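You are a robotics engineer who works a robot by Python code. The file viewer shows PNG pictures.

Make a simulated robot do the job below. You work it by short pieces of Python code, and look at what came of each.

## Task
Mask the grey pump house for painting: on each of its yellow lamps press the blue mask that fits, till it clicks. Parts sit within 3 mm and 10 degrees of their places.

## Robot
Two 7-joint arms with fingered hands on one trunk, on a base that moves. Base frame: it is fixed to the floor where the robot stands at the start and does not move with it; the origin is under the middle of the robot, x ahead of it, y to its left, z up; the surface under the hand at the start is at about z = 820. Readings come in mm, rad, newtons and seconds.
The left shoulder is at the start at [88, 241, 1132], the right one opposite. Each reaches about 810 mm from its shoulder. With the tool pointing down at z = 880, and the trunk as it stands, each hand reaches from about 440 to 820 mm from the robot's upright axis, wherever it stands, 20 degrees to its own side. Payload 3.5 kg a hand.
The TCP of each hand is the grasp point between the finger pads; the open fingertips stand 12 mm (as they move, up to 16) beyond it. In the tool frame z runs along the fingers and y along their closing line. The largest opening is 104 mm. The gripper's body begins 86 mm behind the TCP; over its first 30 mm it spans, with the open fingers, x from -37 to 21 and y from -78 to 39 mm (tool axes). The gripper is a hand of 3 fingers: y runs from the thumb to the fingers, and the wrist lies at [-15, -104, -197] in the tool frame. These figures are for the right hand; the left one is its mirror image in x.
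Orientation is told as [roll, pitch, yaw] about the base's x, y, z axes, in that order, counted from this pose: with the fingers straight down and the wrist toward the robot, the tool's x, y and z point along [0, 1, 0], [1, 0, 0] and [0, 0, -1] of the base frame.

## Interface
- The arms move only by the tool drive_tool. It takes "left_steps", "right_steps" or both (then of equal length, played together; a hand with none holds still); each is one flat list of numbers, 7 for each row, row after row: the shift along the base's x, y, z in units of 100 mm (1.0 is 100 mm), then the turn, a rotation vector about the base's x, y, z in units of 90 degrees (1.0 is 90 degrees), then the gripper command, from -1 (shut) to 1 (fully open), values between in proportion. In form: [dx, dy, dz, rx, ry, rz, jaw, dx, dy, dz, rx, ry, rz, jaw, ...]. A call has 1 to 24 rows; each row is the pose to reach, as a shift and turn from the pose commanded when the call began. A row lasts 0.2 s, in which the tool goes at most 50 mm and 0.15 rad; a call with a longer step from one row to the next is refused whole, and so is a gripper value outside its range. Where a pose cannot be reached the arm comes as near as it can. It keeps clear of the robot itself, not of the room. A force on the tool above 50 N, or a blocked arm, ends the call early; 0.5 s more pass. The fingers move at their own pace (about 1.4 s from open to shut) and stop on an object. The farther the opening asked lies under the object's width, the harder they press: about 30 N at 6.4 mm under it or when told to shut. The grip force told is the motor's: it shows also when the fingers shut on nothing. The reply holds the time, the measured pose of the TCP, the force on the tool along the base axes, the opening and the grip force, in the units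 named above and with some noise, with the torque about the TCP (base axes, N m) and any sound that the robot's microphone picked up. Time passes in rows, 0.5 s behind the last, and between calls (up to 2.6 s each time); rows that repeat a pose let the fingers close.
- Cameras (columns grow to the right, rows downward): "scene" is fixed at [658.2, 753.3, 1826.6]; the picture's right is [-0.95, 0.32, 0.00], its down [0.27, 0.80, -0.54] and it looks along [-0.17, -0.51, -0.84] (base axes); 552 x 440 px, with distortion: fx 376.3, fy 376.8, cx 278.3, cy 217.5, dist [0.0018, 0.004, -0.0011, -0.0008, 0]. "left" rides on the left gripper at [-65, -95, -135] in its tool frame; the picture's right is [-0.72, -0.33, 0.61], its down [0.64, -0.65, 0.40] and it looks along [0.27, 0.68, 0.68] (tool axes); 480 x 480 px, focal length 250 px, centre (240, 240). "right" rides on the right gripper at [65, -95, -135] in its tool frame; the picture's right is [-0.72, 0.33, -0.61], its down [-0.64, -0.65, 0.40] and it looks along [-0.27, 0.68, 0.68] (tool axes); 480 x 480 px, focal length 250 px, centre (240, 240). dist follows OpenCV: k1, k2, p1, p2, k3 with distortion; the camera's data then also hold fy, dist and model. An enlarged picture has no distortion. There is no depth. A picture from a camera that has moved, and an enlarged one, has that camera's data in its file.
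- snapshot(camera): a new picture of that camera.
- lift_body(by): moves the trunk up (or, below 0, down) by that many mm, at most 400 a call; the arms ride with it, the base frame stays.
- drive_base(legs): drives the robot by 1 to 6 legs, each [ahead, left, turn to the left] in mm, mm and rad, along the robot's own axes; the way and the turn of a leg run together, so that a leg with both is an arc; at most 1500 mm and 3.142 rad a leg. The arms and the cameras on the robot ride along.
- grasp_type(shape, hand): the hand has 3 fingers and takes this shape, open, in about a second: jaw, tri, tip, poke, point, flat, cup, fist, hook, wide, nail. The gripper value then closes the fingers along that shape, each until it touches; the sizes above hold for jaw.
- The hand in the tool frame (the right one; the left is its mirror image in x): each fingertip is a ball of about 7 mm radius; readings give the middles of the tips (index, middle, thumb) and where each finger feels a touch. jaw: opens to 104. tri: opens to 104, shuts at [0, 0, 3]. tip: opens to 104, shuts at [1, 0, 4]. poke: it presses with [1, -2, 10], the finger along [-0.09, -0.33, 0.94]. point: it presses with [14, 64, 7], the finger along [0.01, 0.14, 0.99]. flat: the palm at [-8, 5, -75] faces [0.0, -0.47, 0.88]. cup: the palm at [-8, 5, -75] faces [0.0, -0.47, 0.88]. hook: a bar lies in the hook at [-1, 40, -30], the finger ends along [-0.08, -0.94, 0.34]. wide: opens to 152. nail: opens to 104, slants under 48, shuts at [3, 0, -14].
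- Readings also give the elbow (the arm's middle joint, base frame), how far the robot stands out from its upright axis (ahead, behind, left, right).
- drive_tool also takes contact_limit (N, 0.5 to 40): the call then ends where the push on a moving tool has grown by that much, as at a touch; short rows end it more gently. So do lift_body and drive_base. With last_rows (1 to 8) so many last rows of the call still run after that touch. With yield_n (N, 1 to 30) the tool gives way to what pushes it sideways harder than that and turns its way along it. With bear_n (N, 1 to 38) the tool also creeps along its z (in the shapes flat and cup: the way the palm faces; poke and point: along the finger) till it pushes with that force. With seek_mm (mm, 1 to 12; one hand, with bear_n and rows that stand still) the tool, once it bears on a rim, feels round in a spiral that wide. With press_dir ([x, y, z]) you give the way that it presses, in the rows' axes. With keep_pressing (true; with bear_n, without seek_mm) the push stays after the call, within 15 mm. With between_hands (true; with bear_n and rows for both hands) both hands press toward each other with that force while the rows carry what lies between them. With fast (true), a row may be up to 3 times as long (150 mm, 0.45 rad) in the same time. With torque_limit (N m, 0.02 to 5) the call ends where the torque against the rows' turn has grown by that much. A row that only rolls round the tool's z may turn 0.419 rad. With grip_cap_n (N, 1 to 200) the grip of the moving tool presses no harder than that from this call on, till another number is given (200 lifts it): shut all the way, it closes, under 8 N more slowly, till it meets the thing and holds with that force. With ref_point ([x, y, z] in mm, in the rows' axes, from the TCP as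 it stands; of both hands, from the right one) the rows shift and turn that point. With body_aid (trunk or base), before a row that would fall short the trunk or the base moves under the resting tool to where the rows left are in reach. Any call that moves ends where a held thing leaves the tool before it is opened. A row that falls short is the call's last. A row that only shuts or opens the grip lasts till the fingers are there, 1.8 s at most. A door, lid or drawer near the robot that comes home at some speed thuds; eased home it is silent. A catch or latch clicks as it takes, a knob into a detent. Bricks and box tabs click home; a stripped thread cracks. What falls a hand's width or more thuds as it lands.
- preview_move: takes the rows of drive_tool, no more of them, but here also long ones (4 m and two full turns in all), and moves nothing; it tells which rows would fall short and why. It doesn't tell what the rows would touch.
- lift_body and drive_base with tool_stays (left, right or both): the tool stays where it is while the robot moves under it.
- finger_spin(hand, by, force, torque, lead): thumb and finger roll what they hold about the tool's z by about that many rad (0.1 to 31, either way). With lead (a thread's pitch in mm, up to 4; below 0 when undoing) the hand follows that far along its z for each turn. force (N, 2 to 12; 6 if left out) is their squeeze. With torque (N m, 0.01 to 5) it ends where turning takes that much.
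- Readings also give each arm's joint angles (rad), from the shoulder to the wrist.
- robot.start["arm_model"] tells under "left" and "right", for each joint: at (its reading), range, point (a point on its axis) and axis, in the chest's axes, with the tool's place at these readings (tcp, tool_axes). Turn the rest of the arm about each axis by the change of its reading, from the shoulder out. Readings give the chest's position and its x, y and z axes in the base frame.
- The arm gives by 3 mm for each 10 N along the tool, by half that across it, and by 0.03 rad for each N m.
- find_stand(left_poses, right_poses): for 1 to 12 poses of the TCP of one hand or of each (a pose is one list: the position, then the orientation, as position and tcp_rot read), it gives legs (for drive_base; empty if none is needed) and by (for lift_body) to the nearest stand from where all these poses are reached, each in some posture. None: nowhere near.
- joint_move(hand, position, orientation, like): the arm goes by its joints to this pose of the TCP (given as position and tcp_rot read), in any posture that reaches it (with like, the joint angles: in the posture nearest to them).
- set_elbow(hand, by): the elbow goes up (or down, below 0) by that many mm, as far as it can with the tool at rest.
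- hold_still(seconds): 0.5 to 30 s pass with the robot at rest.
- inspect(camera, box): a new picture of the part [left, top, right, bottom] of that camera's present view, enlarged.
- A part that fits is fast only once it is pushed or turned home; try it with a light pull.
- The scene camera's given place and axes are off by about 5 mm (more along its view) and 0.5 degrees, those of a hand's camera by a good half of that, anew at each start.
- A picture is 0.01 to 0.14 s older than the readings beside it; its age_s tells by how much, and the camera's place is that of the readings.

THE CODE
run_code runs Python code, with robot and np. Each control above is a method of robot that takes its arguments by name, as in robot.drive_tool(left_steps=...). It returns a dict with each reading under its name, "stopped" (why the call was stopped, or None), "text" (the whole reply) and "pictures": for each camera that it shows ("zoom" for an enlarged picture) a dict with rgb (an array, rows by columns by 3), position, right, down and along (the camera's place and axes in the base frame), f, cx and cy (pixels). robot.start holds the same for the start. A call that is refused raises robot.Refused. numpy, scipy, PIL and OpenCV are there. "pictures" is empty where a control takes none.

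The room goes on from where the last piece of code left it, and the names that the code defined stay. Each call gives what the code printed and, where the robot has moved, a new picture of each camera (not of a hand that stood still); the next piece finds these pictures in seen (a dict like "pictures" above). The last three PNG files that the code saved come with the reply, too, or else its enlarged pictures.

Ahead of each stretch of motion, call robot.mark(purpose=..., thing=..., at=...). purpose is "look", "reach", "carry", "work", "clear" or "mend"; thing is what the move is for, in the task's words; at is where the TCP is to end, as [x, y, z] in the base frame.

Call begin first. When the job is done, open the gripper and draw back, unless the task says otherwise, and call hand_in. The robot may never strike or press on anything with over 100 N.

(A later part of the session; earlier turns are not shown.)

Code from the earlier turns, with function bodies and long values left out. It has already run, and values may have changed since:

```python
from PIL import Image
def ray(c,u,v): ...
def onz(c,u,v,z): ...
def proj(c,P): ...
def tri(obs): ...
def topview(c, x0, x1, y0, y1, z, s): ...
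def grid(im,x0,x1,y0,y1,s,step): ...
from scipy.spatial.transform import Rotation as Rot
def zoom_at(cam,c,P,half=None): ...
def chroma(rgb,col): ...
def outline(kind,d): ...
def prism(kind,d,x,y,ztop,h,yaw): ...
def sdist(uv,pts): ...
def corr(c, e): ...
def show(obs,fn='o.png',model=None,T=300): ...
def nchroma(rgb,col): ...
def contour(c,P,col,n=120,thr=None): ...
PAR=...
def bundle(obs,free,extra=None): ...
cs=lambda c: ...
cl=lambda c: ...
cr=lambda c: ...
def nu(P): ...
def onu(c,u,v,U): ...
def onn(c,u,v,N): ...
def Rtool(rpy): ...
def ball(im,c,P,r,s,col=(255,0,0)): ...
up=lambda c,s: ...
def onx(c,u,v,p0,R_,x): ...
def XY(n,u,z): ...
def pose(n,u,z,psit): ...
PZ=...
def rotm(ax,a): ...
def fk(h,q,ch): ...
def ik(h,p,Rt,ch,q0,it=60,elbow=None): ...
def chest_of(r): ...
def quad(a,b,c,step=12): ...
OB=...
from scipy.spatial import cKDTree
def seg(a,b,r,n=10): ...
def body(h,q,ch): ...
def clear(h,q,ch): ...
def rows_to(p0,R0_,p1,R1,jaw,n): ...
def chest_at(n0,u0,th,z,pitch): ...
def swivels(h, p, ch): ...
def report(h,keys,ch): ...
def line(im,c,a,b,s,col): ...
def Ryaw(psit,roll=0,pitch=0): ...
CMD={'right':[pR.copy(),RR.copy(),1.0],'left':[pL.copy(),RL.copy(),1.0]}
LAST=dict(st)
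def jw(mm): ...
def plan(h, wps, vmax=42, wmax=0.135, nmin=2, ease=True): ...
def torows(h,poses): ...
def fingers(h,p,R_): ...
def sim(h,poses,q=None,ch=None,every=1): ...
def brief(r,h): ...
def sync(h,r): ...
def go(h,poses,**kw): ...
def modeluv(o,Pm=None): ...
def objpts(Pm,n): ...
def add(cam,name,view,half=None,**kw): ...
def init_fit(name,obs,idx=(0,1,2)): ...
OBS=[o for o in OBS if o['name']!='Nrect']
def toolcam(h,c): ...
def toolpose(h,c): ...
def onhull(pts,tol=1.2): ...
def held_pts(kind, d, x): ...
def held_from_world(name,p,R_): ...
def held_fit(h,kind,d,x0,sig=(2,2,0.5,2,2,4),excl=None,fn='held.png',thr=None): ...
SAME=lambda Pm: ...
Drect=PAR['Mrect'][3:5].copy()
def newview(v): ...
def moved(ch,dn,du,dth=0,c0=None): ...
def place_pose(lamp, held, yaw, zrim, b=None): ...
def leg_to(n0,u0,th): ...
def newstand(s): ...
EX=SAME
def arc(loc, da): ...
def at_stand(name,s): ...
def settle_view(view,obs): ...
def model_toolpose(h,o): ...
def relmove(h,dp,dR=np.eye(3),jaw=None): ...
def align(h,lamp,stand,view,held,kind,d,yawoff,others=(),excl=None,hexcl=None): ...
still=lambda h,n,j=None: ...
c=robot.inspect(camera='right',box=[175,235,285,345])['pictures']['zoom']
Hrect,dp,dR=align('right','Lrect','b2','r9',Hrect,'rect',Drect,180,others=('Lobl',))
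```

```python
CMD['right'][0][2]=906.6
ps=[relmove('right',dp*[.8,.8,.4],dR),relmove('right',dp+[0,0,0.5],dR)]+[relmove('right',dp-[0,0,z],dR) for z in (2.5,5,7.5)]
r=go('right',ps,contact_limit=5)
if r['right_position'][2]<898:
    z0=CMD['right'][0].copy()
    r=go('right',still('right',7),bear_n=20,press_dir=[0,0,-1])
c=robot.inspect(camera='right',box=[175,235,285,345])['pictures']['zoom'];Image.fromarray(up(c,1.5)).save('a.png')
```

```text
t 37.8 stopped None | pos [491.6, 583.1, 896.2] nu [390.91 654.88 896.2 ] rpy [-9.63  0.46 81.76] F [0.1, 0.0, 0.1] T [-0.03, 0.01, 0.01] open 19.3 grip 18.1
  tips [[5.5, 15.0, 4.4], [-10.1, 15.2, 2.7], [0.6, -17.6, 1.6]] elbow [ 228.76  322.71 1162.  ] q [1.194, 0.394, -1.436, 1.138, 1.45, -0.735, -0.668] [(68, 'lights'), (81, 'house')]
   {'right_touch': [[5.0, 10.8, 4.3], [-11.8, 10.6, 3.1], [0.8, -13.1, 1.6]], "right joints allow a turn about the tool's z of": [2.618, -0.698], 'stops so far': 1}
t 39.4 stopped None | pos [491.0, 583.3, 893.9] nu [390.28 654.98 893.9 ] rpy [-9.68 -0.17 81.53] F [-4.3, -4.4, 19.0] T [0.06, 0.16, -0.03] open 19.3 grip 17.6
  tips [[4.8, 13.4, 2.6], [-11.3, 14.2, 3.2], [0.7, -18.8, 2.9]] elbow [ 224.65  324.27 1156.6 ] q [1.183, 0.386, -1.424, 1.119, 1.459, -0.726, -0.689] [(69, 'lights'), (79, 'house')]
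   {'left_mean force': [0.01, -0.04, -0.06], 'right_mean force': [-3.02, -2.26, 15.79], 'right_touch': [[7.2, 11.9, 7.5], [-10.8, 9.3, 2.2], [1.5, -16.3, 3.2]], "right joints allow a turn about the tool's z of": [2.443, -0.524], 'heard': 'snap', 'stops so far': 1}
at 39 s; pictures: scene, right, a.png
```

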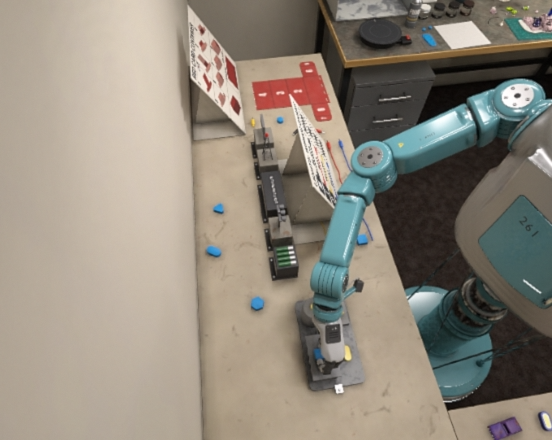

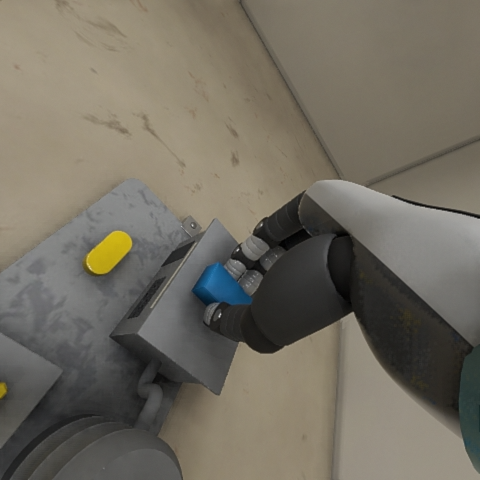

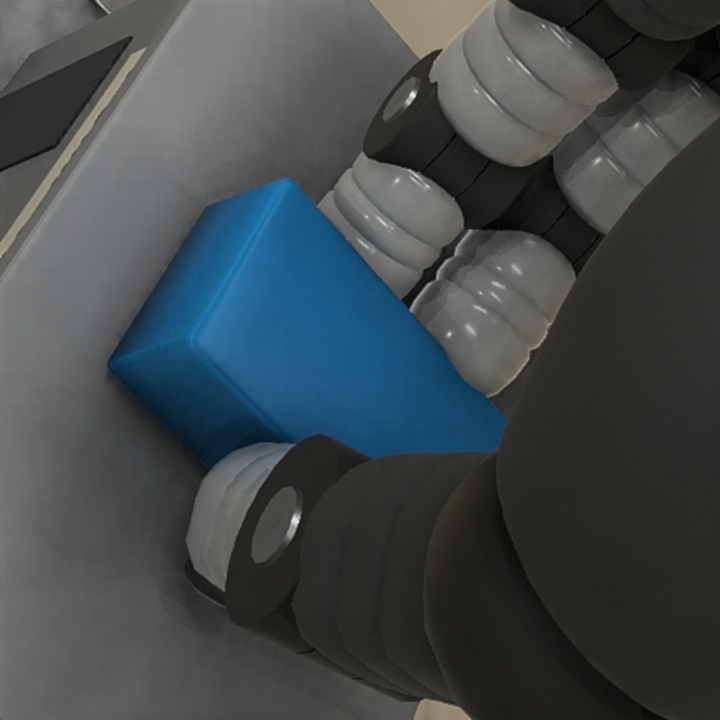

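```python
r=go('right',[relmove('right',np.array([0,0,z])) for z in (4,8,11,12.5,12.5,12.5)])
F=np.array(r['right_mean force'])
dz=(F[2]+2.8)/1.42;dxy=np.clip(F[:2]*0.4,-1.5,1.5);print(dz,dxy)
if 'heard' not in r and dz>0:
    r=go('right',[relmove('right',np.r_[dxy,dz]*s) for s in (0.5,0.85,1,1,1,1)])
```

```text
t 40.7 stopped None | pos [490.9, 582.8, 895.7] nu [390.26 654.47 895.7 ] rpy [-9.63  0.34 81.59] F [0.0, 2.9, 0.5] T [0.05, 0.03, 0.02] open 18.8 grip 17.6
  tips [[4.3, 15.1, 3.5], [-10.6, 15.1, 3.1], [2.0, -17.9, 1.5]] elbow [ 226.85  321.99 1161.3 ] q [1.187, 0.394, -1.428, 1.136, 1.447, -0.737, -0.674] [(67, 'lights'), (78, 'house')]
   {'left_mean force': [-0.21, -0.2, 0.18], 'right_mean force': [-0.24, 2.56, 0.28], 'right_touch': [[4.8, 11.1, 4.1], [-11.1, 10.2, 3.3], [0.5, -13.3, 3.0]], "right joints allow a turn about the tool's z of": [2.618, -0.698], 'stops so far': 1}
2.1690140845070425 [-0.1  1. ]
t 42.0 stopped None | pos [492.4, 583.0, 898.6] nu [391.71 654.91 898.6 ] rpy [-9.68  0.46 81.7 ] F [-1.6, 0.6, -0.4] T [-0.01, 0.01, 0.02] open 18.4 grip 18.2
  tips [[4.3, 15.1, 3.5], [-10.6, 15.1, 3.1], [1.2, -18.2, 2.8]] elbow [ 227.82  322.25 1161.7 ] q [1.194, 0.396, -1.428, 1.143, 1.442, -0.744, -0.663] [(67, 'lights'), (81, 'house')]
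   {'left_mean force': [-0.11, 0.13, 0.14], 'right_mean force': [-1.29, 0.09, -0.46], 'right_touch': [[4.7, 10.5, 3.8], [-10.6, 9.8, 2.4], [0.5, -12.5, 3.6]], "right joints allow a turn about the tool's z of": [2.618, -0.698], 'heard': 'pop', 'stops so far': 1}
at 42 s; pictures: scene, right
```

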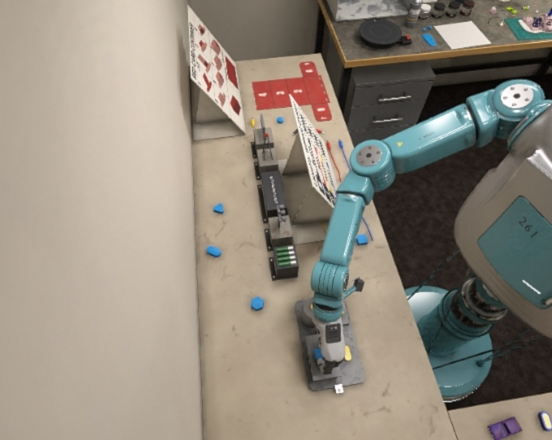

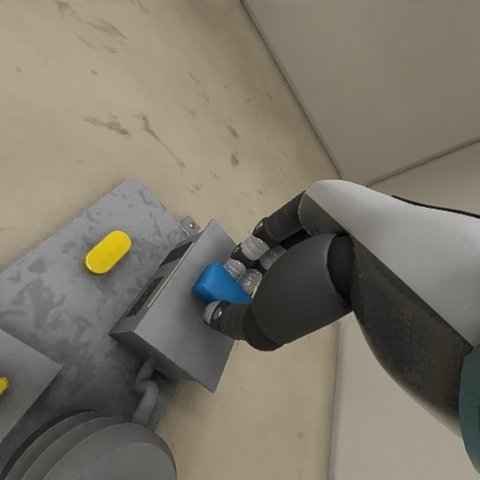

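```python
sync('right',LAST)
r=go('right',[relmove('right',np.array([x,0,z])) for x,z in ((-0.3,3.5),(-0.5,7),(-0.5,8),(-0.5,8))])
r=go('right',[relmove('right',np.array([0,0,-z])) for z in (3,6,8.5,10.5)],contact_limit=5)
if r['right_position'][2]<898.5 and not r['stopped']:
    r=go('right',[relmove('right',np.array([0,0,-z])) for z in (3,6,8.5,9,9,9)])
```

```text
t 42.9 stopped None | pos [491.5, 581.9, 906.8] nu [391.   653.68 906.8 ] rpy [-9.68  0.46 81.7 ] F [-0.2, 0.5, -0.4] T [0.03, 0.0, -0.01] open 18.4 grip 18.2
  tips [[4.3, 15.1, 3.5], [-10.6, 15.1, 3.1], [1.2, -18.2, 2.8]] elbow [ 230.1   321.31 1166.4 ] q [1.204, 0.407, -1.426, 1.171, 1.433, -0.754, -0.639] [(68, 'lights'), (89, 'house')]
   {'right_touch': [[5.2, 11.1, 3.7], [-11.1, 9.0, 2.5], [1.1, -12.6, 3.5]], "right joints allow a turn about the tool's z of": [2.618, -0.698], 'stops so far': 1}
t 44.1 stopped None | pos [490.9, 583.1, 895.1] nu [390.22 654.77 895.1 ] rpy [-9.68  0.46 81.7 ] F [0.3, -0.6, 0.7] T [-0.01, 0.0, 0.0] open 18.4 grip 17.9
  tips [[4.3, 15.1, 3.5], [-10.6, 15.1, 3.1], [1.2, -18.2, 2.8]] elbow [ 227.15  319.51 1158.1 ] q [1.187, 0.393, -1.422, 1.138, 1.438, -0.742, -0.668] [(67, 'lights'), (79, 'house')]
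   {'right_touch': [[5.0, 11.0, 4.0], [-10.9, 10.0, 3.3], [1.4, -13.3, 3.3]], "right joints allow a turn about the tool's z of": [2.618, -0.698], 'stops so far': 1}
t 45.4 stopped None | pos [491.0, 583.3, 895.2] nu [390.28 654.98 895.2 ] rpy [-9.74 -0.17 81.59] F [-1.5, -2.6, 16.0] T [0.02, 0.11, 0.01] open 18.4 grip 17.4
  tips [[5.1, 14.3, 3.2], [-11.5, 14.3, 2.7], [1.1, -19.2, 3.7]] elbow [ 227.19  322.96 1158.6 ] q [1.178, 0.387, -1.415, 1.126, 1.443, -0.733, -0.682] [(68, 'lights'), (78, 'house')]
   {'left_mean force': [-0.15, 0.05, 0.59], 'right_mean force': [-2.07, -3.57, 15.11], 'right_touch': [[7.4, 11.8, 6.5], [-11.0, 9.5, 3.9], [1.2, -15.7, 3.8]], "right joints allow a turn about the tool's z of": [2.618, -0.524], 'heard': 'snap', 'stops so far': 1}
at 45 s; pictures: scene, right
```

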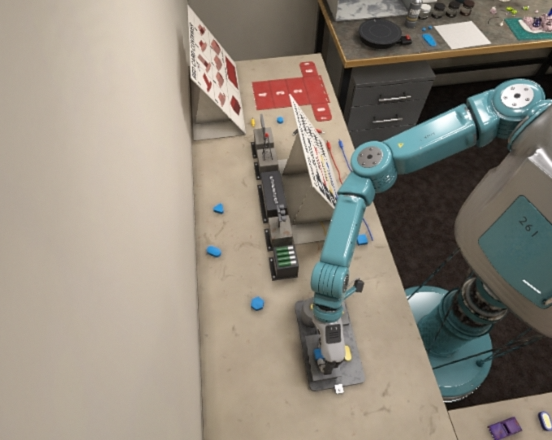

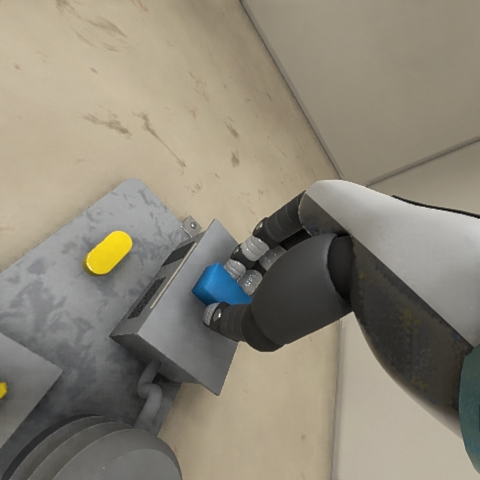

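```python
r=go('right',[relmove('right',np.array([0,0,z])) for z in (3.5,7,9,9,9,9)])
F=np.array(r['right_mean force'])
dz=(F[2]+1.2)/1.6;dxy=np.clip(F[:2]*0.3,-1,1);print(dz,dxy)
if 'heard' not in r and dz>0.15:
    r=go('right',[relmove('right',np.r_[dxy,dz]*s) for s in (0.6,1,1,1,1,1)])
```

```text
t 46.8 stopped None | pos [491.5, 583.7, 894.9] nu [390.71 655.46 894.9 ] rpy [-9.63  0.4  81.59] F [0.3, -0.3, 0.6] T [-0.01, 0.02, 0.04] open 18.6 grip 18.4
  tips [[5.1, 14.3, 4.1], [-11.5, 14.3, 2.7], [1.1, -19.2, 3.7]] elbow [ 227.43  323.4  1157.1 ] q [1.183, 0.389, -1.417, 1.134, 1.436, -0.744, -0.67] [(68, 'lights'), (79, 'house')]
   {'left_mean force': [-0.23, 0.2, -0.19], 'right_mean force': [0.74, -0.25, 0.21], 'right_touch': [[5.0, 9.7, 3.8], [-10.9, 9.3, 3.2], [1.7, -14.5, 2.6]], "right joints allow a turn about the tool's z of": [2.618, -0.524], 'stops so far': 1}
0.8812499999999999 [ 0.2 -0.1]
t 48.1 stopped None | pos [491.6, 583.3, 895.3] nu [390.87 655.08 895.3 ] rpy [-9.63  0.46 81.65] F [-0.4, 0.2, -3.0] T [0.0, 0.0, -0.02] open 18.3 grip 18.2
  tips [[5.2, 14.9, 4.0], [-11.5, 15.7, 3.2], [0.7, -18.0, 3.1]] elbow [ 227.43  323.4  1157.1 ] q [1.183, 0.391, -1.417, 1.136, 1.436, -0.744, -0.67] [(68, 'lights'), (80, 'house')]
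   {'left_mean force': [0.25, 0.11, 0.27], 'right_mean force': [-0.11, -0.24, -1.86], 'right_touch': [[5.1, 10.2, 3.4], [-11.1, 10.4, 2.9], [1.2, -13.4, 3.4]], "right joints allow a turn about the tool's z of": [2.618, -0.698], 'stops so far': 1}
at 48 s; pictures: scene
```

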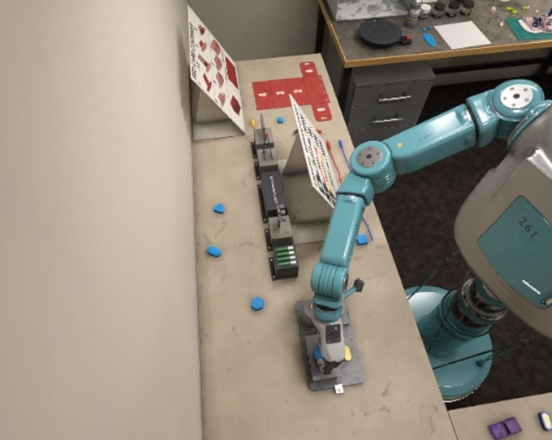

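```python
robot.mark(purpose='clear',thing='blue rectangular mask',at=[float(x) for x in XY(340,540,1160)])
r=go('right',[relmove('right',np.array([0,0,-1.0]),jaw=-1.0),relmove('right',np.array([0,0,-1.0]),jaw=jw(28)),relmove('right',np.array([0,0,-1.0]),jaw=jw(38)),relmove('right',np.array([0,0,-1.0]),jaw=jw(40)),relmove('right',np.array([0,0,-1.0]),jaw=jw(40))])
if r['right_opening']>30:
    ps=plan('right',[(CMD['right'][0]+[0,0,35],CMD['right'][1],jw(42)),(XY(370,610,1050),Ryaw(65,-5),jw(42)),(XY(345,545,1160),Ryaw(25),jw(42))])
    sim('right',ps,every=4)
    r=go('right',ps)
c=robot.inspect(camera='scene',box=[280,300,372,374])['pictures']['zoom'];Image.fromarray(up(c,1.5)).save('a.png')
```

```text
t 50.6 stopped None | pos [490.8, 582.1, 895.0] nu [390.28 653.76 895.  ] rpy [-9.68  0.34 81.65] F [0.4, 0.1, 1.2] T [-0.01, -0.01, -0.03] open 39.8 grip 0.1
  tips [[5.7, 27.1, 3.7], [-11.0, 27.9, 4.0], [0.1, -28.6, 3.4]] elbow [ 223.56  321.05 1161.4 ] q [1.183, 0.394, -1.417, 1.14, 1.435, -0.744, -0.668] [(67, 'lights'), (80, 'house')]
   {'left_mean force': [0.07, 0.03, 0.12], 'right_mean force': [0.17, -0.15, 0.1], 'right_touch': [[9.8, 27.9, 11.7], None, None], "right joints allow a turn about the tool's z of": [2.618, -0.698], 'stops so far': 1}
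0 [391.5 654.8 919.3] True [(69, 'lights'), (104, 'house')] (25, 'house') elb [ 232.   316.9 1170.7] [ 1.2  0.4 -1.4  1.2  1.4 -0.8 -0.6]
4 [ 372.5  615.6 1038.9] True [(104, 'lights'), (214, 'lights')] (133, 'house') elb [ 242.4  254.3 1229.3] [ 1.4  0.6 -1.4  1.7  1.2 -1.   0.2]
8 [ 353.3  568.7 1127.9] True [(151, 'lights'), (230, 'lights')] (221, 'house') elb [ 238.9  223.  1270.3] [ 1.6  0.8 -1.3  1.9  1.1 -1.3  0.8]
11 [ 345.  545. 1160.] True [(166, 'lights'), (237, 'lights')] (223, 'lights') elb [ 237.1  216.8 1286.9] [ 1.6  0.8 -1.3  2.   1.1 -1.5  1.1]
t 53.5 stopped None | pos [428.5, 481.7, 1161.2] nu [ 345.02  544.62 1161.2 ] rpy [-0.17  0.23 15.18] F [0.2, 0.1, -1.2] T [0.01, 0.01, -0.04] open 41.0 grip 0.1
  tips [[5.7, 27.1, 3.7], [-11.0, 27.9, 4.0], [0.5, -29.1, 2.7]] elbow [ 239.89  219.45 1286.5 ] q [1.618, 0.771, -1.286, 2.019, 1.086, -1.546, 1.107] [(166, 'lights'), (238, 'lights')]
   {"right joints allow a turn about the tool's z of": [2.443, -3.316], 'stops so far': 1}
at 53 s; pictures: scene, right, a.png
```

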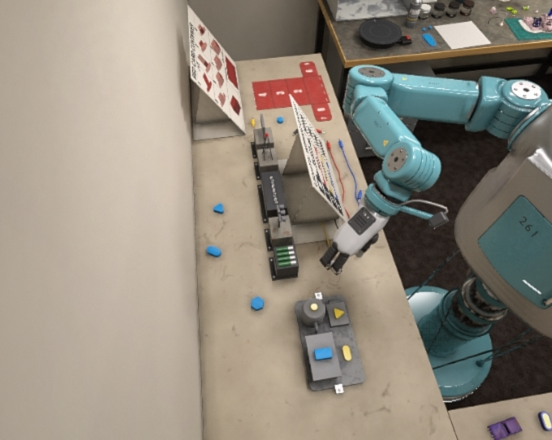

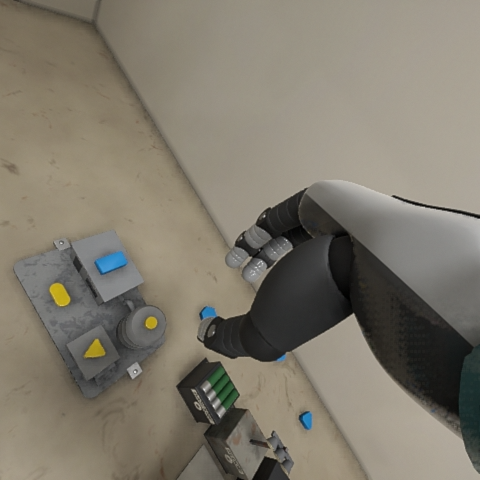

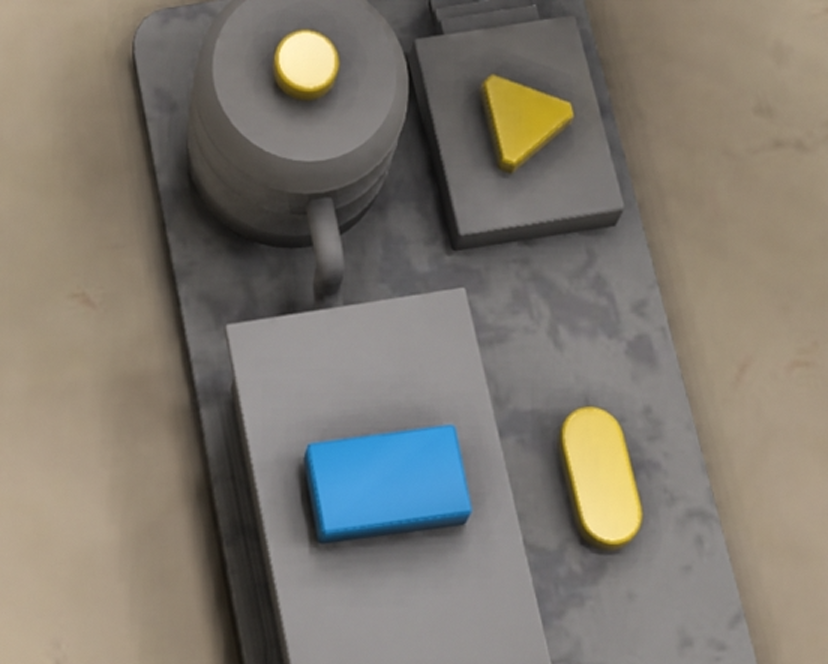

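```python
newview('r10')
new=[add('right',n,'r10') for n in ('Lobl','Ltri','Lrnd','Mtri')]
for o in new: o['stand']='b2'
settle_view('r10',new)
Fr=robot.inspect(camera='right',box=[200,400,310,480])['pictures']['zoom']
Fs=robot.inspect(camera='scene',box=[236,180,328,254])['pictures']['zoom']
a=up(Fr,1.7);b=up(Fs,1.7);Hh=max(a.shape[0],b.shape[0]);pad=lambda x:np.pad(x,((0,Hh-x.shape[0]),(0,0),(0,0)))
Image.fromarray(np.hstack([pad(a),pad(b)])).save('a.png');print(a.shape,b.shape)
PZ.update(tri57=pose(612,151,832,-56.7),obl2=pose(613,317,832,-33.5),Ltrim120=pose(318.6,550,858,-120),Loblm90=pose(320,650,842,-90),rnd40=pose(355,-217,832,-35))
for n0,u0,th in [(-48,200,-30),(-48,200,-42),(-48,200,-52)]:
    ch=chest_at(n0,u0,th,1285,0.073);print(n0,u0,th);report('left',['tri57','obl2','Ltrim120','Loblm90'],ch);report('right',['rnd40'],ch)
```

```text
(816, 816, 3) (753, 938, 3)
-48 200 -30
   tri57 7 arm (7, 'lights') (50, 'wall') hand (36, 'wall') best q [ 1.2  0.7 -1.8  1.   1.7 -0.4 -0.3] elb [ 394.3  410.1 1176.7]
   obl2 7 arm (73, 'wall') (73, 'wall') hand (33, 'boxes') best q [ 0.3  0.7 -0.2  1.3  0.8 -0.9 -0.1] elb [ 281.7  503.4 1062.1]
   Ltrim120 7 arm (69, 'house') (70, 'house') hand (45, 'house') best q [ 0.5  1.7 -1.5  1.7  2.7 -0.8 -2.5] elb [ 256.   651.1 1303.7]
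   Loblm90 4 arm (64, 'house') (64, 'house') hand (34, 'house') best q [-0.7  0.7  0.9  1.3  1.7 -1.6 -2. ] elb [  92.9  640.  1120.6]
   rnd40 7 arm (93, 'lights') (93, 'lights') hand (48, 'lights') best q [ 0.5  0.2 -0.5  1.4  0.  -1.1  0.6] elb [ -18.1 -145.7 1025.7]
-48 200 -42
   tri57 7 arm (31, 'lights') (50, 'wall') hand (36, 'wall') best q [ 0.6  0.9 -0.8  1.3  1.2 -0.6 -0.1] elb [ 387.9  439.3 1124.2]
   obl2 7 arm (73, 'wall') (73, 'wall') hand (33, 'boxes') best q [-0.1  0.9  0.1  1.5  0.9 -0.8  0. ] elb [ 296.8  523.6 1087.3]
   Ltrim120 7 arm (69, 'house') (69, 'house') hand (45, 'house') best q [-0.9  0.5  0.9  1.7  1.6 -1.7 -2.1] elb [ 115.3  607.2 1129.9]
   Loblm90 7 arm (64, 'house') (64, 'house') hand (34, 'house') best q [-0.9  0.5  1.1  1.2  1.7 -1.6 -2.1] elb [ 114.9  607.1 1129.9]
   rnd40 7 arm (93, 'lights') (93, 'lights') hand (49, 'lights') best q [ 0.7 -0.  -0.7  1.1  0.  -1.   0.5] elb [ -13.9 -118.4 1051.2]
-48 200 -52
   tri57 7 arm (44, 'lights') (50, 'wall') hand (36, 'wall') best q [ 0.4  1.2 -0.8  1.4  1.2 -0.4  0.1] elb [ 421.8  438.1 1172.5]
   obl2 7 arm (73, 'wall') (73, 'wall') hand (33, 'boxes') best q [-0.5  0.8  0.4  1.6  0.9 -0.7  0. ] elb [ 301.2  520.9 1107.9]
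   Ltrim120 7 arm (69, 'house') (69, 'house') hand (45, 'house') best q [-1.   0.3  1.1  1.6  1.6 -1.7 -2.2] elb [ 123.8  575.4 1141.2]
   Loblm90 7 arm (64, 'house') (64, 'house') hand (34, 'house') best q [-1.   0.4  1.2  1.   1.7 -1.6 -2.3] elb [ 143.   578.5 1142.2]
   rnd40 7 arm (93, 'lights') (93, 'lights') hand (48, 'lights') best q [ 0.8 -0.3 -0.7  0.7  0.  -0.8  0.5] elb [  -1.4  -93.9 1092.5]
at 53 s; pictures: a.png
```

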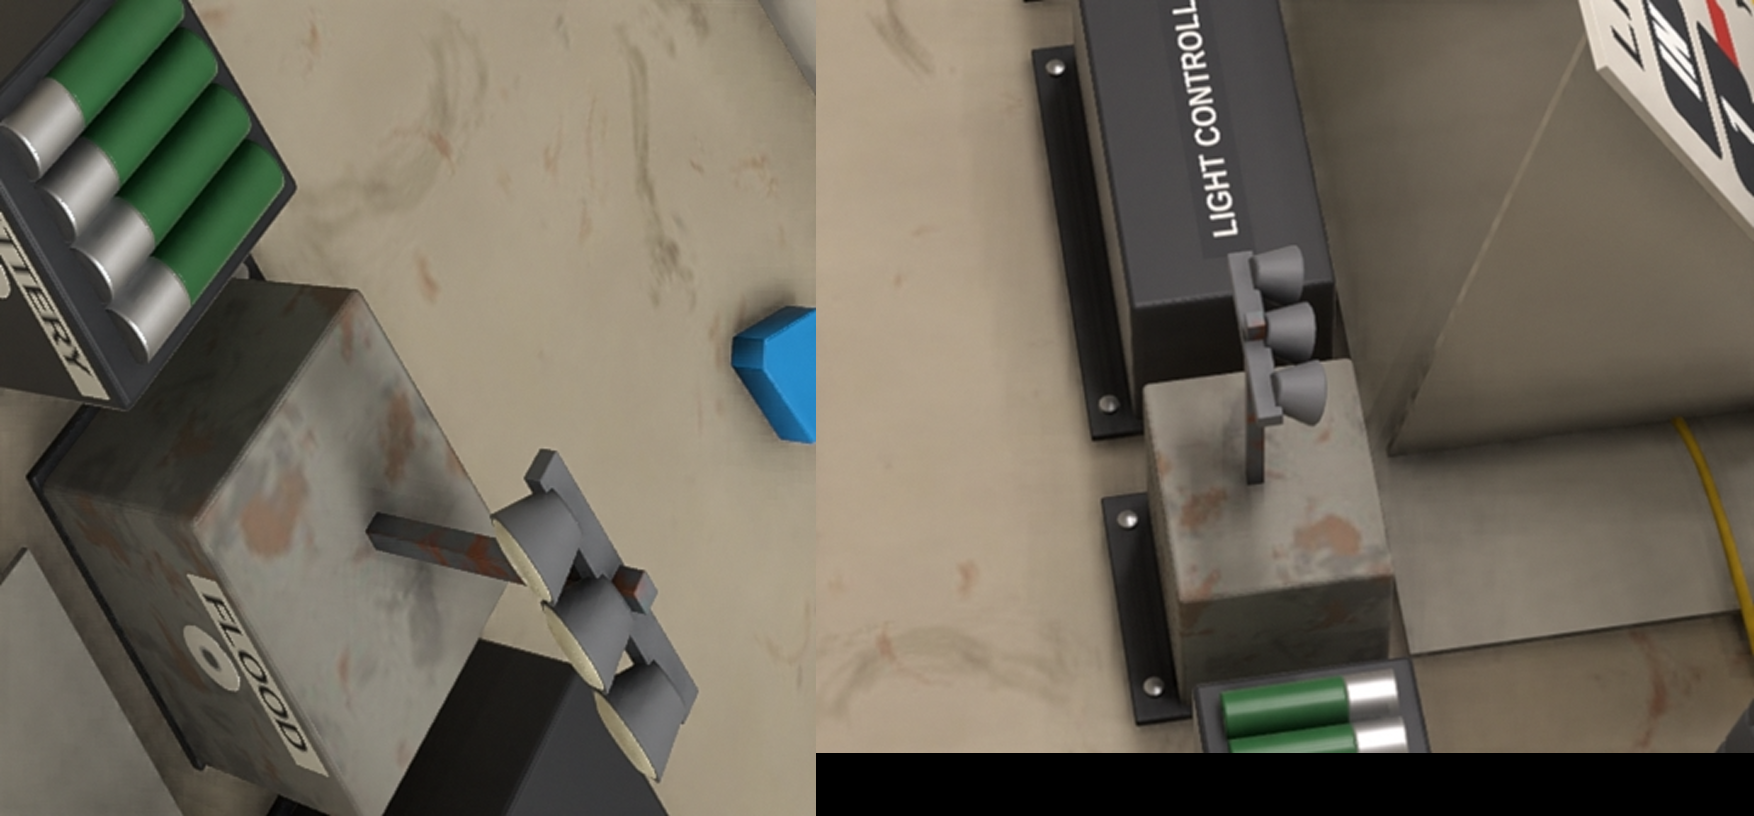

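```python
cR=corr(corr(Fr,PAR['right']),PAR['v_r10'])
for a,b in [((550,455),(1270,415)),((643,590),(1255,320)),((692,695),(1240,257)),((358,291),(1182,600))]:
    X,e=tri([(cR,a[0]/1.7,a[1]/1.7),(cs(Fs),(b[0]-816)/1.7,b[1]/1.7)]);print(nu(X),e)
def legs_via(pts):
    x,y,a=LAST['robot x, y, heading'];p=np.array([x,y]);out=[]
    for n0,u0,th in pts:
        q=XY(n0,u0,0)[:2];a2=np.radians(th-9.3);out.append(arc(rotm([0,0,1],-a)[:2,:2]@(q-p),a2-a));p,a=q,a2
    return out
robot.mark(purpose='reach',thing='blue triangular mask',at=[629,51,832])
legs=legs_via([(-175,215,-5),(-48,198,-42)]);print(legs)
r=robot.drive_base(legs=legs);LAST.update(r);print(r['stopped'],r.get('heard'),r['robot x, y, heading'],nu(r['robot x, y, heading'][:2]))
for h in CMD: sync(h,r)
brief(r,'left');brief(r,'right')
```

```text
[438.6 313.5 965.3] [0.0, 0.0]
[438.2 285.4 969.8] [0.5, 0.5]
[438.5 261.3 965.2] [0.6, 0.6]
[464.6 321.5 888.2] [0.8, 0.8]
[[-44.90316021358679, -312.04712027867885, -0.43758208303518914], [125.41319763681548, 35.667644754117546, -0.6457718232379018]]
None None [-18.5, 191.2, -0.894] [-49.2 185.7   0. ]
t 57.6 stopped None | pos [460.4, 50.5, 1308.5] nu [ 446.19  124.24 1308.5 ] rpy [  0.     0.06 -51.34] F [0.2, -0.5, 0.8] T [0.0, 0.02, -0.01] open 103.5 grip 0.1
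  tips [[-6.3, 58.6, 3.0], [11.0, 58.5, 4.4], [-0.1, -59.6, 1.8]] elbow [ 442.06  392.6  1305.  ] q [1.632, 0.97, -0.679, 2.065, 1.393, -2.012, 0.892] [(152, 'lights'), (199, 'wall')]
   {'stops so far': 1}
t 57.6 stopped None | pos [164.9, -293.4, 1160.5] nu [ 210.15 -262.89 1160.5 ] rpy [ -0.11   0.23 -46.58] F [1.0, 0.8, -0.5] T [-0.01, -0.03, 0.01] open 41.0 grip 0.2
  tips [[5.7, 27.1, 3.7], [-11.0, 27.9, 4.0], [0.5, -29.1, 2.7]] elbow [-129.71 -319.87 1284.9 ] q [1.618, 0.771, -1.286, 2.018, 1.086, -1.545, 1.105] [(310, 'lights'), (279, 'lights')]
   {'stops so far': 1}
at 58 s; pictures: scene, right, left
```

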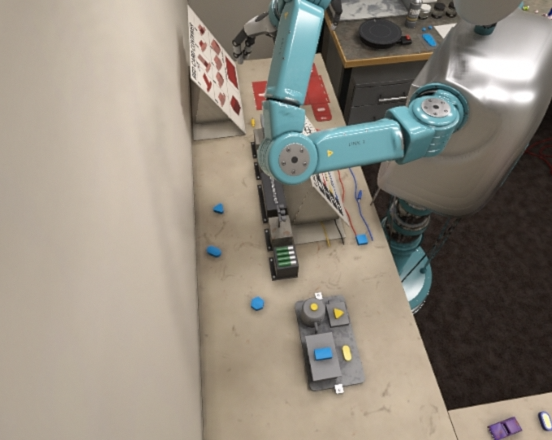

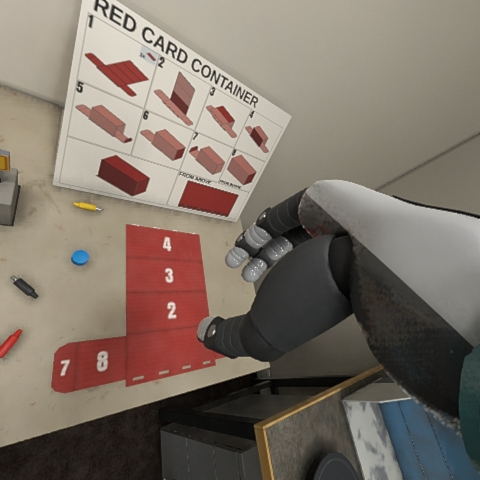

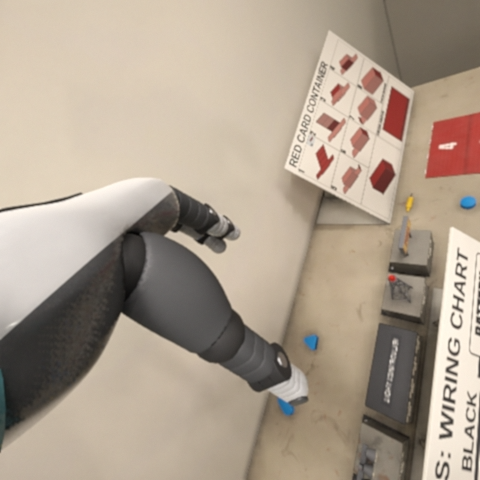

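```python
OB['boxes']=quad((408,-130,875),(466,-130,875),(408,420,875),8)+quad((408,250,888),(466,250,888),(408,323,888),8)+quad((433,-124,872),(433,-124,958),(433,-56,872),6)+quad((434,-5,872),(434,-5,992),(434,10,872),6)+quad((441,259,955),(441,259,970),(441,316,955),5)+quad((422,259,955),(422,259,968),(422,316,955),5)+quad((441,283,888),(441,283,970),(441,288,888),5)
TR={k:cKDTree(np.array(v)) for k,v in OB.items()}
newstand('b3');newview('l3');newview('r11');PAR['b3']=PAR['b2'].copy()
new=[add('left',n,'l3') for n in ('Mtri','Mrnd')]+[add('right','Mrnd','r11')]
for o in new: o['stand']='b3'
settle_view('l3',new[:2]);settle_view('r11',new[2:])
def quiet(*a,**k):
    import io,contextlib
    with contextlib.redirect_stdout(io.StringIO()): bundle(*a,**k)
quiet(OBS,[k for k in PAR],extra=EX)
with np.printoptions(precision=2):
    for k in ('left','right','b1','b2','b3','v_l3','v_r11','Mtri','Mobl','Mrnd','Ltri','Lobl','Lrnd','hL'): print(k,PAR[k])
show(new,'post.png',model=modeluv,T=400)
M=at_stand('Mtri','b3');print(M,nu(M[:2]))
Rg=Ryaw(M[2]+120-180+9.3)
tg=np.array([M[0],M[1],0])-Rg@[0.5,2.9,0];print(nu(tg))
ps=plan('left',[(XY(560,140,1130),Ryaw(-50),jw(60)),(tg+[-6,0,900],Rg,jw(48))])
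q=sim('left',ps+[(tg+[0,0,832],Rg,0)],every=2);print(robot.preview_move(left_steps=torows('left',ps+[(tg+[0,0,860],Rg,0),(tg+[0,0,832],Rg,0)]))['text'])
```

```text
left [-0.83 -0.33  5.05 -0.01 -0.1   0.03]
right [ 1.17 -0.46  3.51  0.08  0.08  0.19]
b1 [ 0.47 -1.3  -0.07]
b2 [ 1.35 -0.91 -0.07]
b3 [ 0.42 -0.18  0.03]
v_l3 [ 0.22  0.45  0.03 -0.04  0.02  0.03]
v_r11 [ 0.36 -0.17  0.11  0.01  0.03  0.01]
Mtri [628.71  50.54  -6.03  12.16  17.91]
Mobl [678.66 195.53 -42.85  43.85  23.78]
Mrnd [ 316.14 -271.48   -7.4    24.11   -0.  ]
Ltri [406.47 491.6  170.9    8.82  14.67 853.87]
Lobl [421.37 589.4   80.69  37.3   17.43 837.62]
Lrnd [471.25 471.77   7.01  17.38   0.   905.52]
hL [7.92]
[629.3  50.5  -6.   12.2  17.9] [612.9 151.5   0. ]
[610.9 153.6   0. ]
0 [ 461.4  126.1 1291.3] True [(148, 'lights'), (185, 'wall')] (167, 'wall') elb [ 441.6  403.5 1293.6] [ 1.6  1.  -0.7  2.1  1.4 -1.9  0.8]
2 [ 508.5  132.3 1230.9] True [(143, 'lights'), (139, 'wall')] (121, 'wall') elb [ 428.5  444.7 1265.3] [ 1.3  1.2 -0.7  2.   1.3 -1.7  0.6]
4 [ 546.6  137.9 1164.6] True [(124, 'wall'), (101, 'wall')] (84, 'wall') elb [ 414.9  471.7 1249.4] [ 1.1  1.3 -0.7  2.   1.3 -1.4  0.5]
6 [ 571.7  142.1 1092.1] True [(96, 'wall'), (76, 'wall')] (60, 'wall') elb [ 406.2  483.9 1235.8] [ 1.   1.3 -0.8  1.9  1.2 -1.2  0.4]
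8 [ 590.9  146.5 1017.9] True [(74, 'wall'), (57, 'wall')] (43, 'wall') elb [ 402.5  482.7 1216.7] [ 0.8  1.3 -0.8  1.8  1.2 -1.   0.3]
10 [602.8 150.7 942.1] True [(60, 'wall'), (45, 'wall')] (32, 'wall') elb [ 399.9  472.1 1190. ] [ 0.7  1.2 -0.9  1.6  1.2 -0.8  0.1]
12 [605.  152.7 900. ] True [(57, 'wall'), (43, 'wall')] (30, 'wall') elb [ 397.5  463.1 1172.7] [ 0.7  1.1 -0.9  1.5  1.2 -0.7  0.1]
13 [610.9 153.6 832. ] True [(51, 'wall'), (37, 'wall')] (24, 'wall') elb [ 392.3  438.4 1140.4] [ 0.6  1.  -0.9  1.3  1.2 -0.6 -0.1]
every row is in reach
left fingertips at the last pose, as now bent (base frame): [[646.0, -3.0, 829.0], [662.0, 3.0, 828.0], [604.0, 106.0, 830.0]]
at 58 s; pictures: scene, post.png
```

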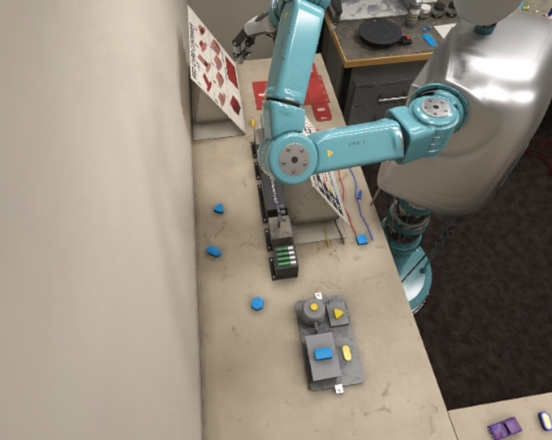

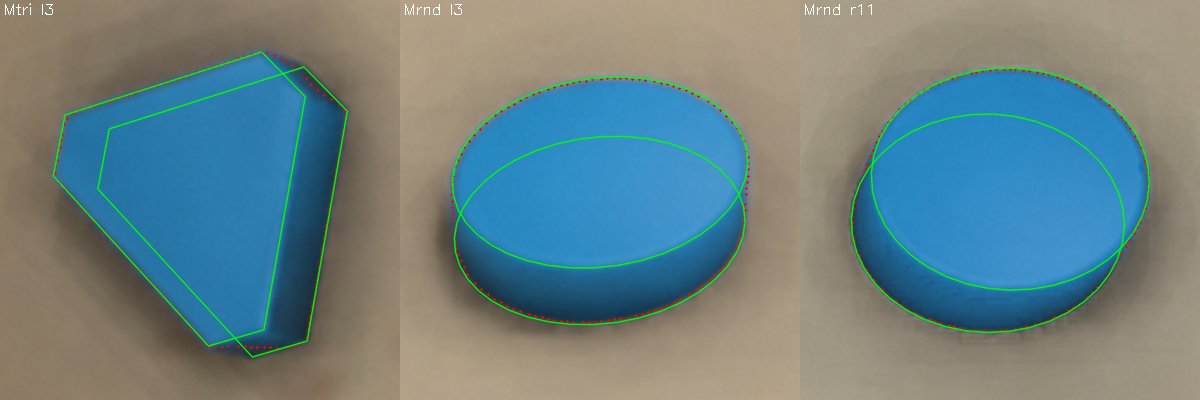

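```python
ps=plan('left',[(XY(560,140,1130),Ryaw(-50),jw(60)),(tg+[-5,0,930],Rg,jw(48)),(tg+[0,0,872],Rg,jw(48))])
r=go('left',ps)
newview('l4')
new=[add('left','Mtri','l4',48)]
for o in new: o['stand']='b3';o['pts']=onhull(o['pts'])
show(new,'pre.png',model=modeluv,T=600)
c=robot.inspect(camera='scene',box=[175,160,267,234])['pictures']['zoom'];Image.fromarray(up(c,1.8)).save('a.png');Sg=c
```

```text
t 60.7 stopped None | pos [627.6, 52.0, 872.9] nu [610.95 152.74 872.9 ] rpy [ -0.06  -0.17 -65.89] F [-1.1, -0.1, -0.4] T [0.0, -0.01, -0.02] open 48.3 grip 0.1
  tips [[-6.0, 30.8, 3.5], [11.5, 31.2, 4.0], [-0.5, -32.2, 2.7]] elbow [ 405.47  445.89 1175.6 ] q [0.824, 1.108, -1.136, 1.403, 1.26, -0.56, 0.028] [(50, 'wall'), (37, 'wall')]
   {"left joints allow a turn about the tool's z of": [0.0, 0.0], 'stops so far': 1}
at 61 s; pictures: scene, left, pre.png, a.png
```

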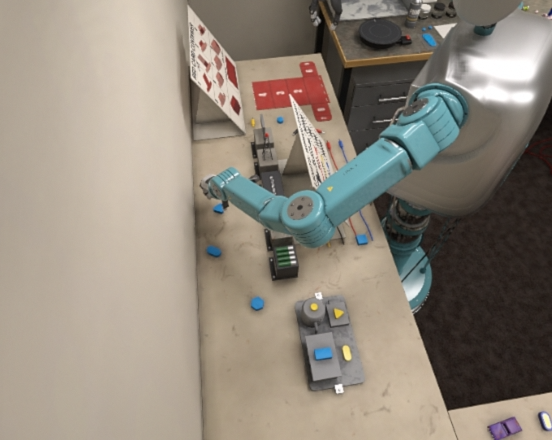

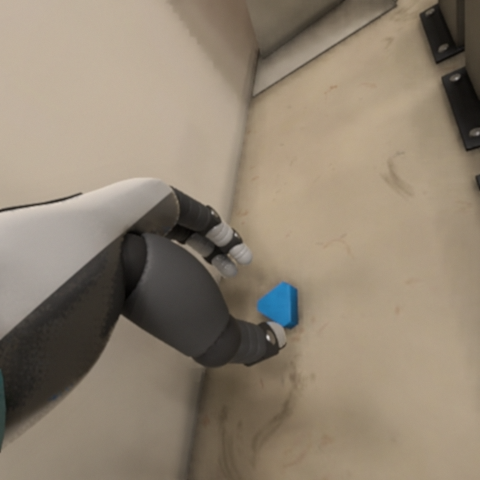

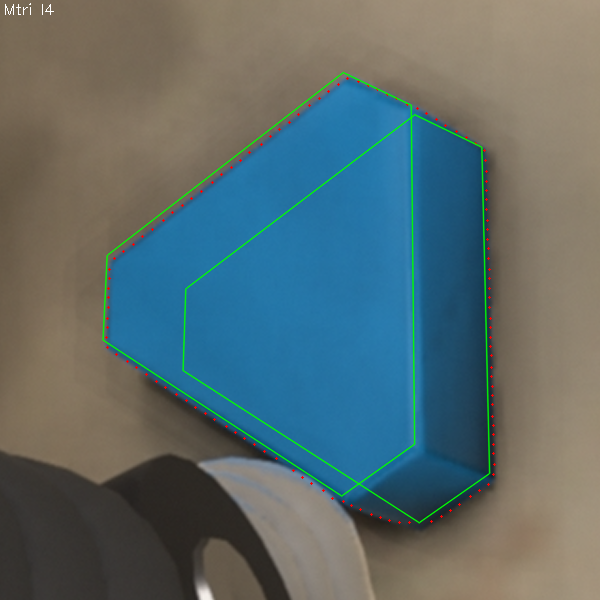

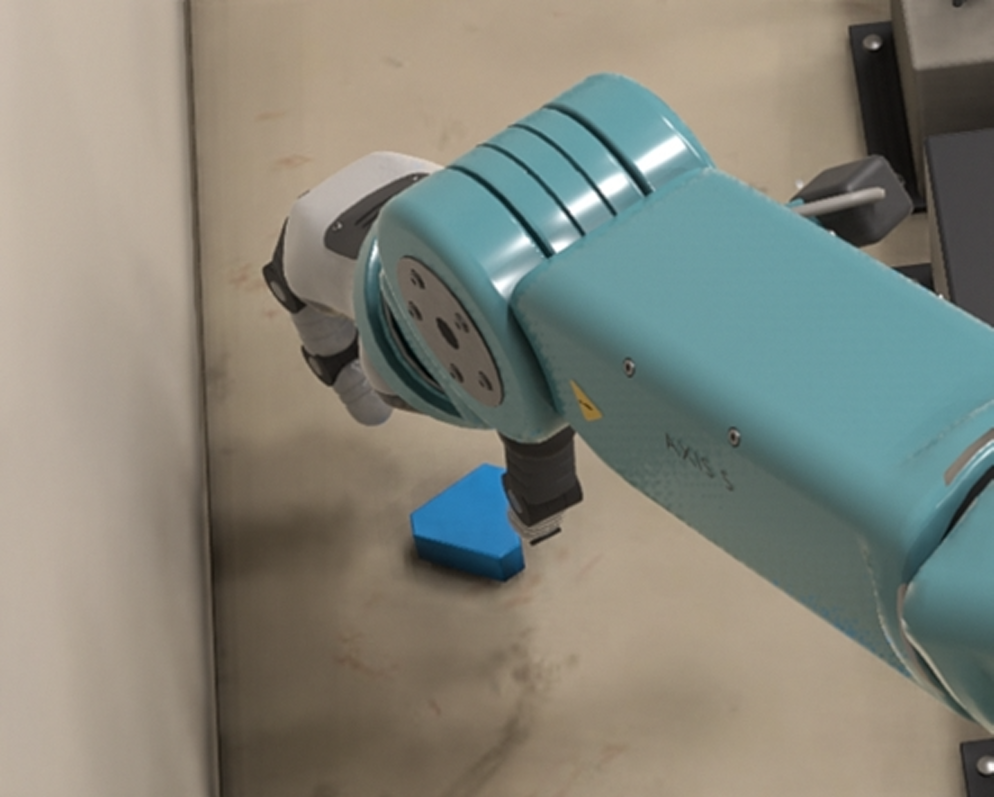

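```python
for z in (905,915): print('PIP outer',nu(onz(cs(Sg),263/1.8,270/1.8,z)),'DIP outer',nu(onz(cs(Sg),302/1.8,352/1.8,z-25)))
print('wall',nu(onz(cs(Sg),207/1.8,400/1.8,820)),nu(onz(cs(Sg),217/1.8,750/1.8,820)))
settle_view('l4',new)
pt,Rt=model_toolpose('left',new[0]);print(pt,tg,LAST['left_position'],CMD['left'][0])
est=(pt+np.array(LAST['left_position']))/2
dp=np.r_[(tg-pt)[:2],832.2-est[2]];print(dp)
r=go('left',plan('left',[relmove('left',dp*[1,1,0]+[0,0,-22])],vmax=14,nmin=2,ease=False))
r=go('left',plan('left',[relmove('left',np.array([0,0,dp[2]+22]))],vmax=8,nmin=3),contact_limit=3)
c=robot.inspect(camera='left',box=[195,240,305,350])['pictures']['zoom'];Image.fromarray(up(c,1.5)).save('a.png')
```

```text
PIP outer [659.3 109.3 905. ] DIP outer [652.9 120.9 880. ]
PIP outer [657.8 117.3 915. ] DIP outer [651.6 128.6 890. ]
wall [690.4  88.6 820. ] [691.7 214.2 820. ]
[628.2  50.6 871. ] [627.7  52.9   0. ] [627.6, 52.0, 872.9] [627.7  52.9 872. ]
[ -0.6   2.3 -39.7]
t 61.5 stopped None | pos [627.2, 54.0, 850.5] nu [610.23 154.65 850.5 ] rpy [ -0.29  -0.06 -65.78] F [-0.3, -0.1, 1.2] T [-0.01, -0.04, 0.0] open 48.3 grip 0.1
  tips [[-6.0, 30.8, 3.5], [11.5, 31.2, 4.0], [-0.5, -32.2, 2.7]] elbow [ 402.78  445.65 1169.3 ] q [0.792, 1.077, -1.141, 1.346, 1.279, -0.513, -0.016] [(51, 'wall'), (37, 'wall')]
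   {"left joints allow a turn about the tool's z of": [0.0, 0.0], 'stops so far': 1}
t 62.8 stopped None | pos [627.0, 53.7, 832.9] nu [610.08 154.32 832.9 ] rpy [ -0.17  -0.06 -65.78] F [-0.5, -0.5, 0.9] T [0.0, -0.01, -0.01] open 48.3 grip 0.0
  tips [[-6.0, 30.8, 3.5], [11.5, 31.2, 4.0], [-0.5, -32.2, 2.7]] elbow [ 403.11  436.79 1159.3 ] q [0.77, 1.042, -1.147, 1.292, 1.295, -0.48, -0.052] [(52, 'wall'), (39, 'wall')]
   {"left joints allow a turn about the tool's z of": [0.0, 0.0], 'stops so far': 1}
at 63 s; pictures: scene, left, a.png
```

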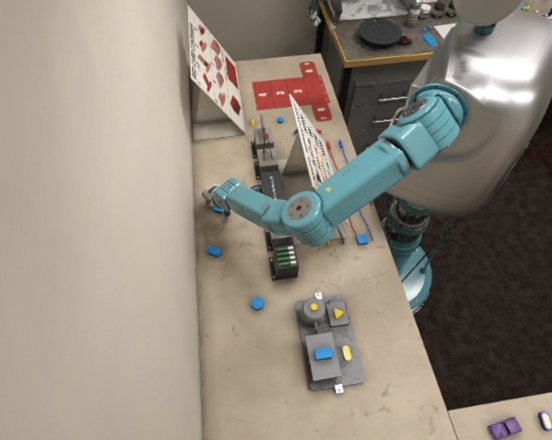

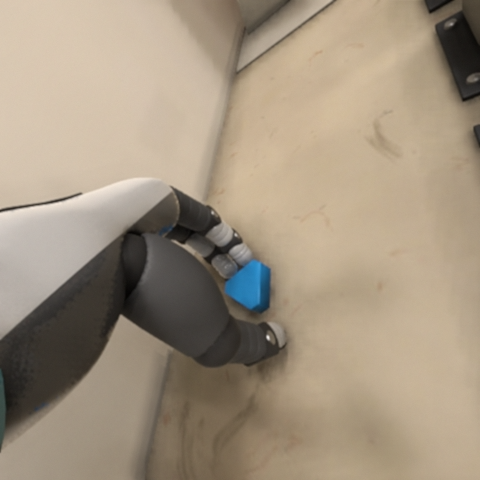

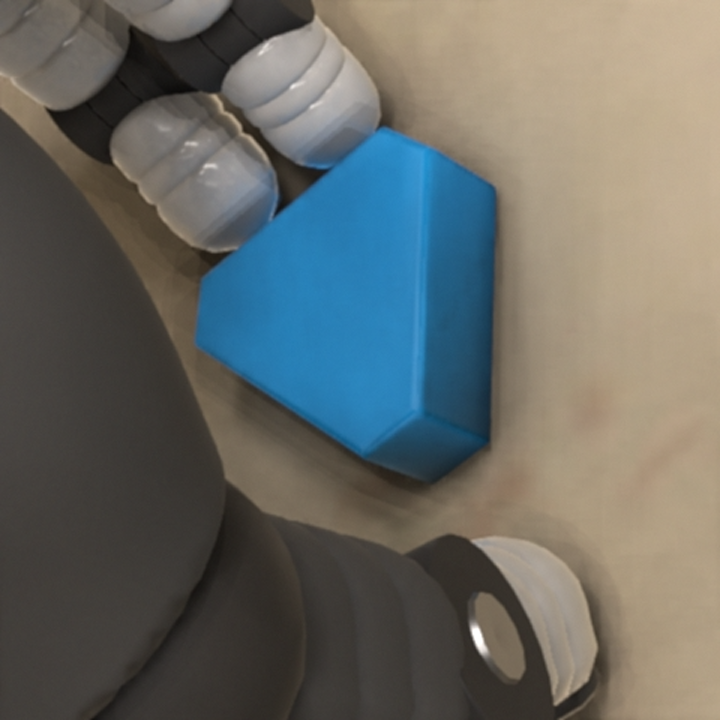

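```python
Dtri=PAR['Mtri'][3:5].copy()
def held_from(m,p,R_):
    Rm=rotm([0,0,1],np.radians(m[2]))
    return np.r_[R_.T@(np.array([m[0],m[1],820.0])-p),Rot.from_matrix(R_.T@Rm).as_rotvec()]
x0=held_from(M,np.array(LAST['left_position']),Rtool(LAST['left_tcp_rot']));print(x0)
x1=held_fit('left','tri',Dtri,x0,sig=(2,2,.7,.3,.3,2),fn='pre.png')
Rm=Rot.from_rotvec(x1[3:6]).as_matrix();corner=x1[:3]+Rm@[Dtri[1]*np.cos(np.radians(120)),Dtri[1]*np.sin(np.radians(120)),9];print('corner flat in tool',corner)
if abs(corner[0]-0)<2.0:
    r=go('left',still('left',1,-1.0),grip_cap_n=15)
    Htri0=held_fit('left','tri',Dtri,x1,sig=(1.5,1.5,.4,2,2,4))
```

```text
[ 0.8  3.9 12.9 -3.  -0.8  0. ]
held change [-0.35 -1.1   1.44 -0.05 -0.04  0.03] +- [0.34 0.16 0.5  0.29 0.29 0.39] rim centre in tool [-0.04  4.67 11.47]
corner flat in tool [ -0.  -13.2   2.5]
t 64.3 stopped None | pos [627.0, 53.7, 833.1] nu [610.08 154.32 833.1 ] rpy [ -0.17  -0.06 -65.78] F [1.2, 0.8, 0.2] T [0.03, -0.05, -0.02] open 26.6 grip 14.9
  tips [[-6.6, 19.0, 4.5], [11.3, 18.3, 4.1], [0.1, -22.4, 2.9]] elbow [ 403.11  436.79 1159.3 ] q [0.77, 1.042, -1.147, 1.292, 1.293, -0.48, -0.051] [(52, 'wall'), (39, 'wall')]
   {'left_mean force': [0.0, -0.18, 0.21], 'left_touch': [[-6.0, 13.3, 4.3], [10.9, 13.9, 3.1], [-0.2, -16.6, 2.5]], 'right_mean force': [-0.07, 0.06, 0.01], "left joints allow a turn about the tool's z of": [0.0, 0.0], 'stops so far': 1}
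held change [-2.38  3.39  0.06 -0.32 -0.63  1.97] +- [0.29 0.29 0.35 1.33 1.02 0.91] rim centre in tool [-0.39  0.54 11.41]
at 64 s; pictures: scene, left, pre.png, held.png
```

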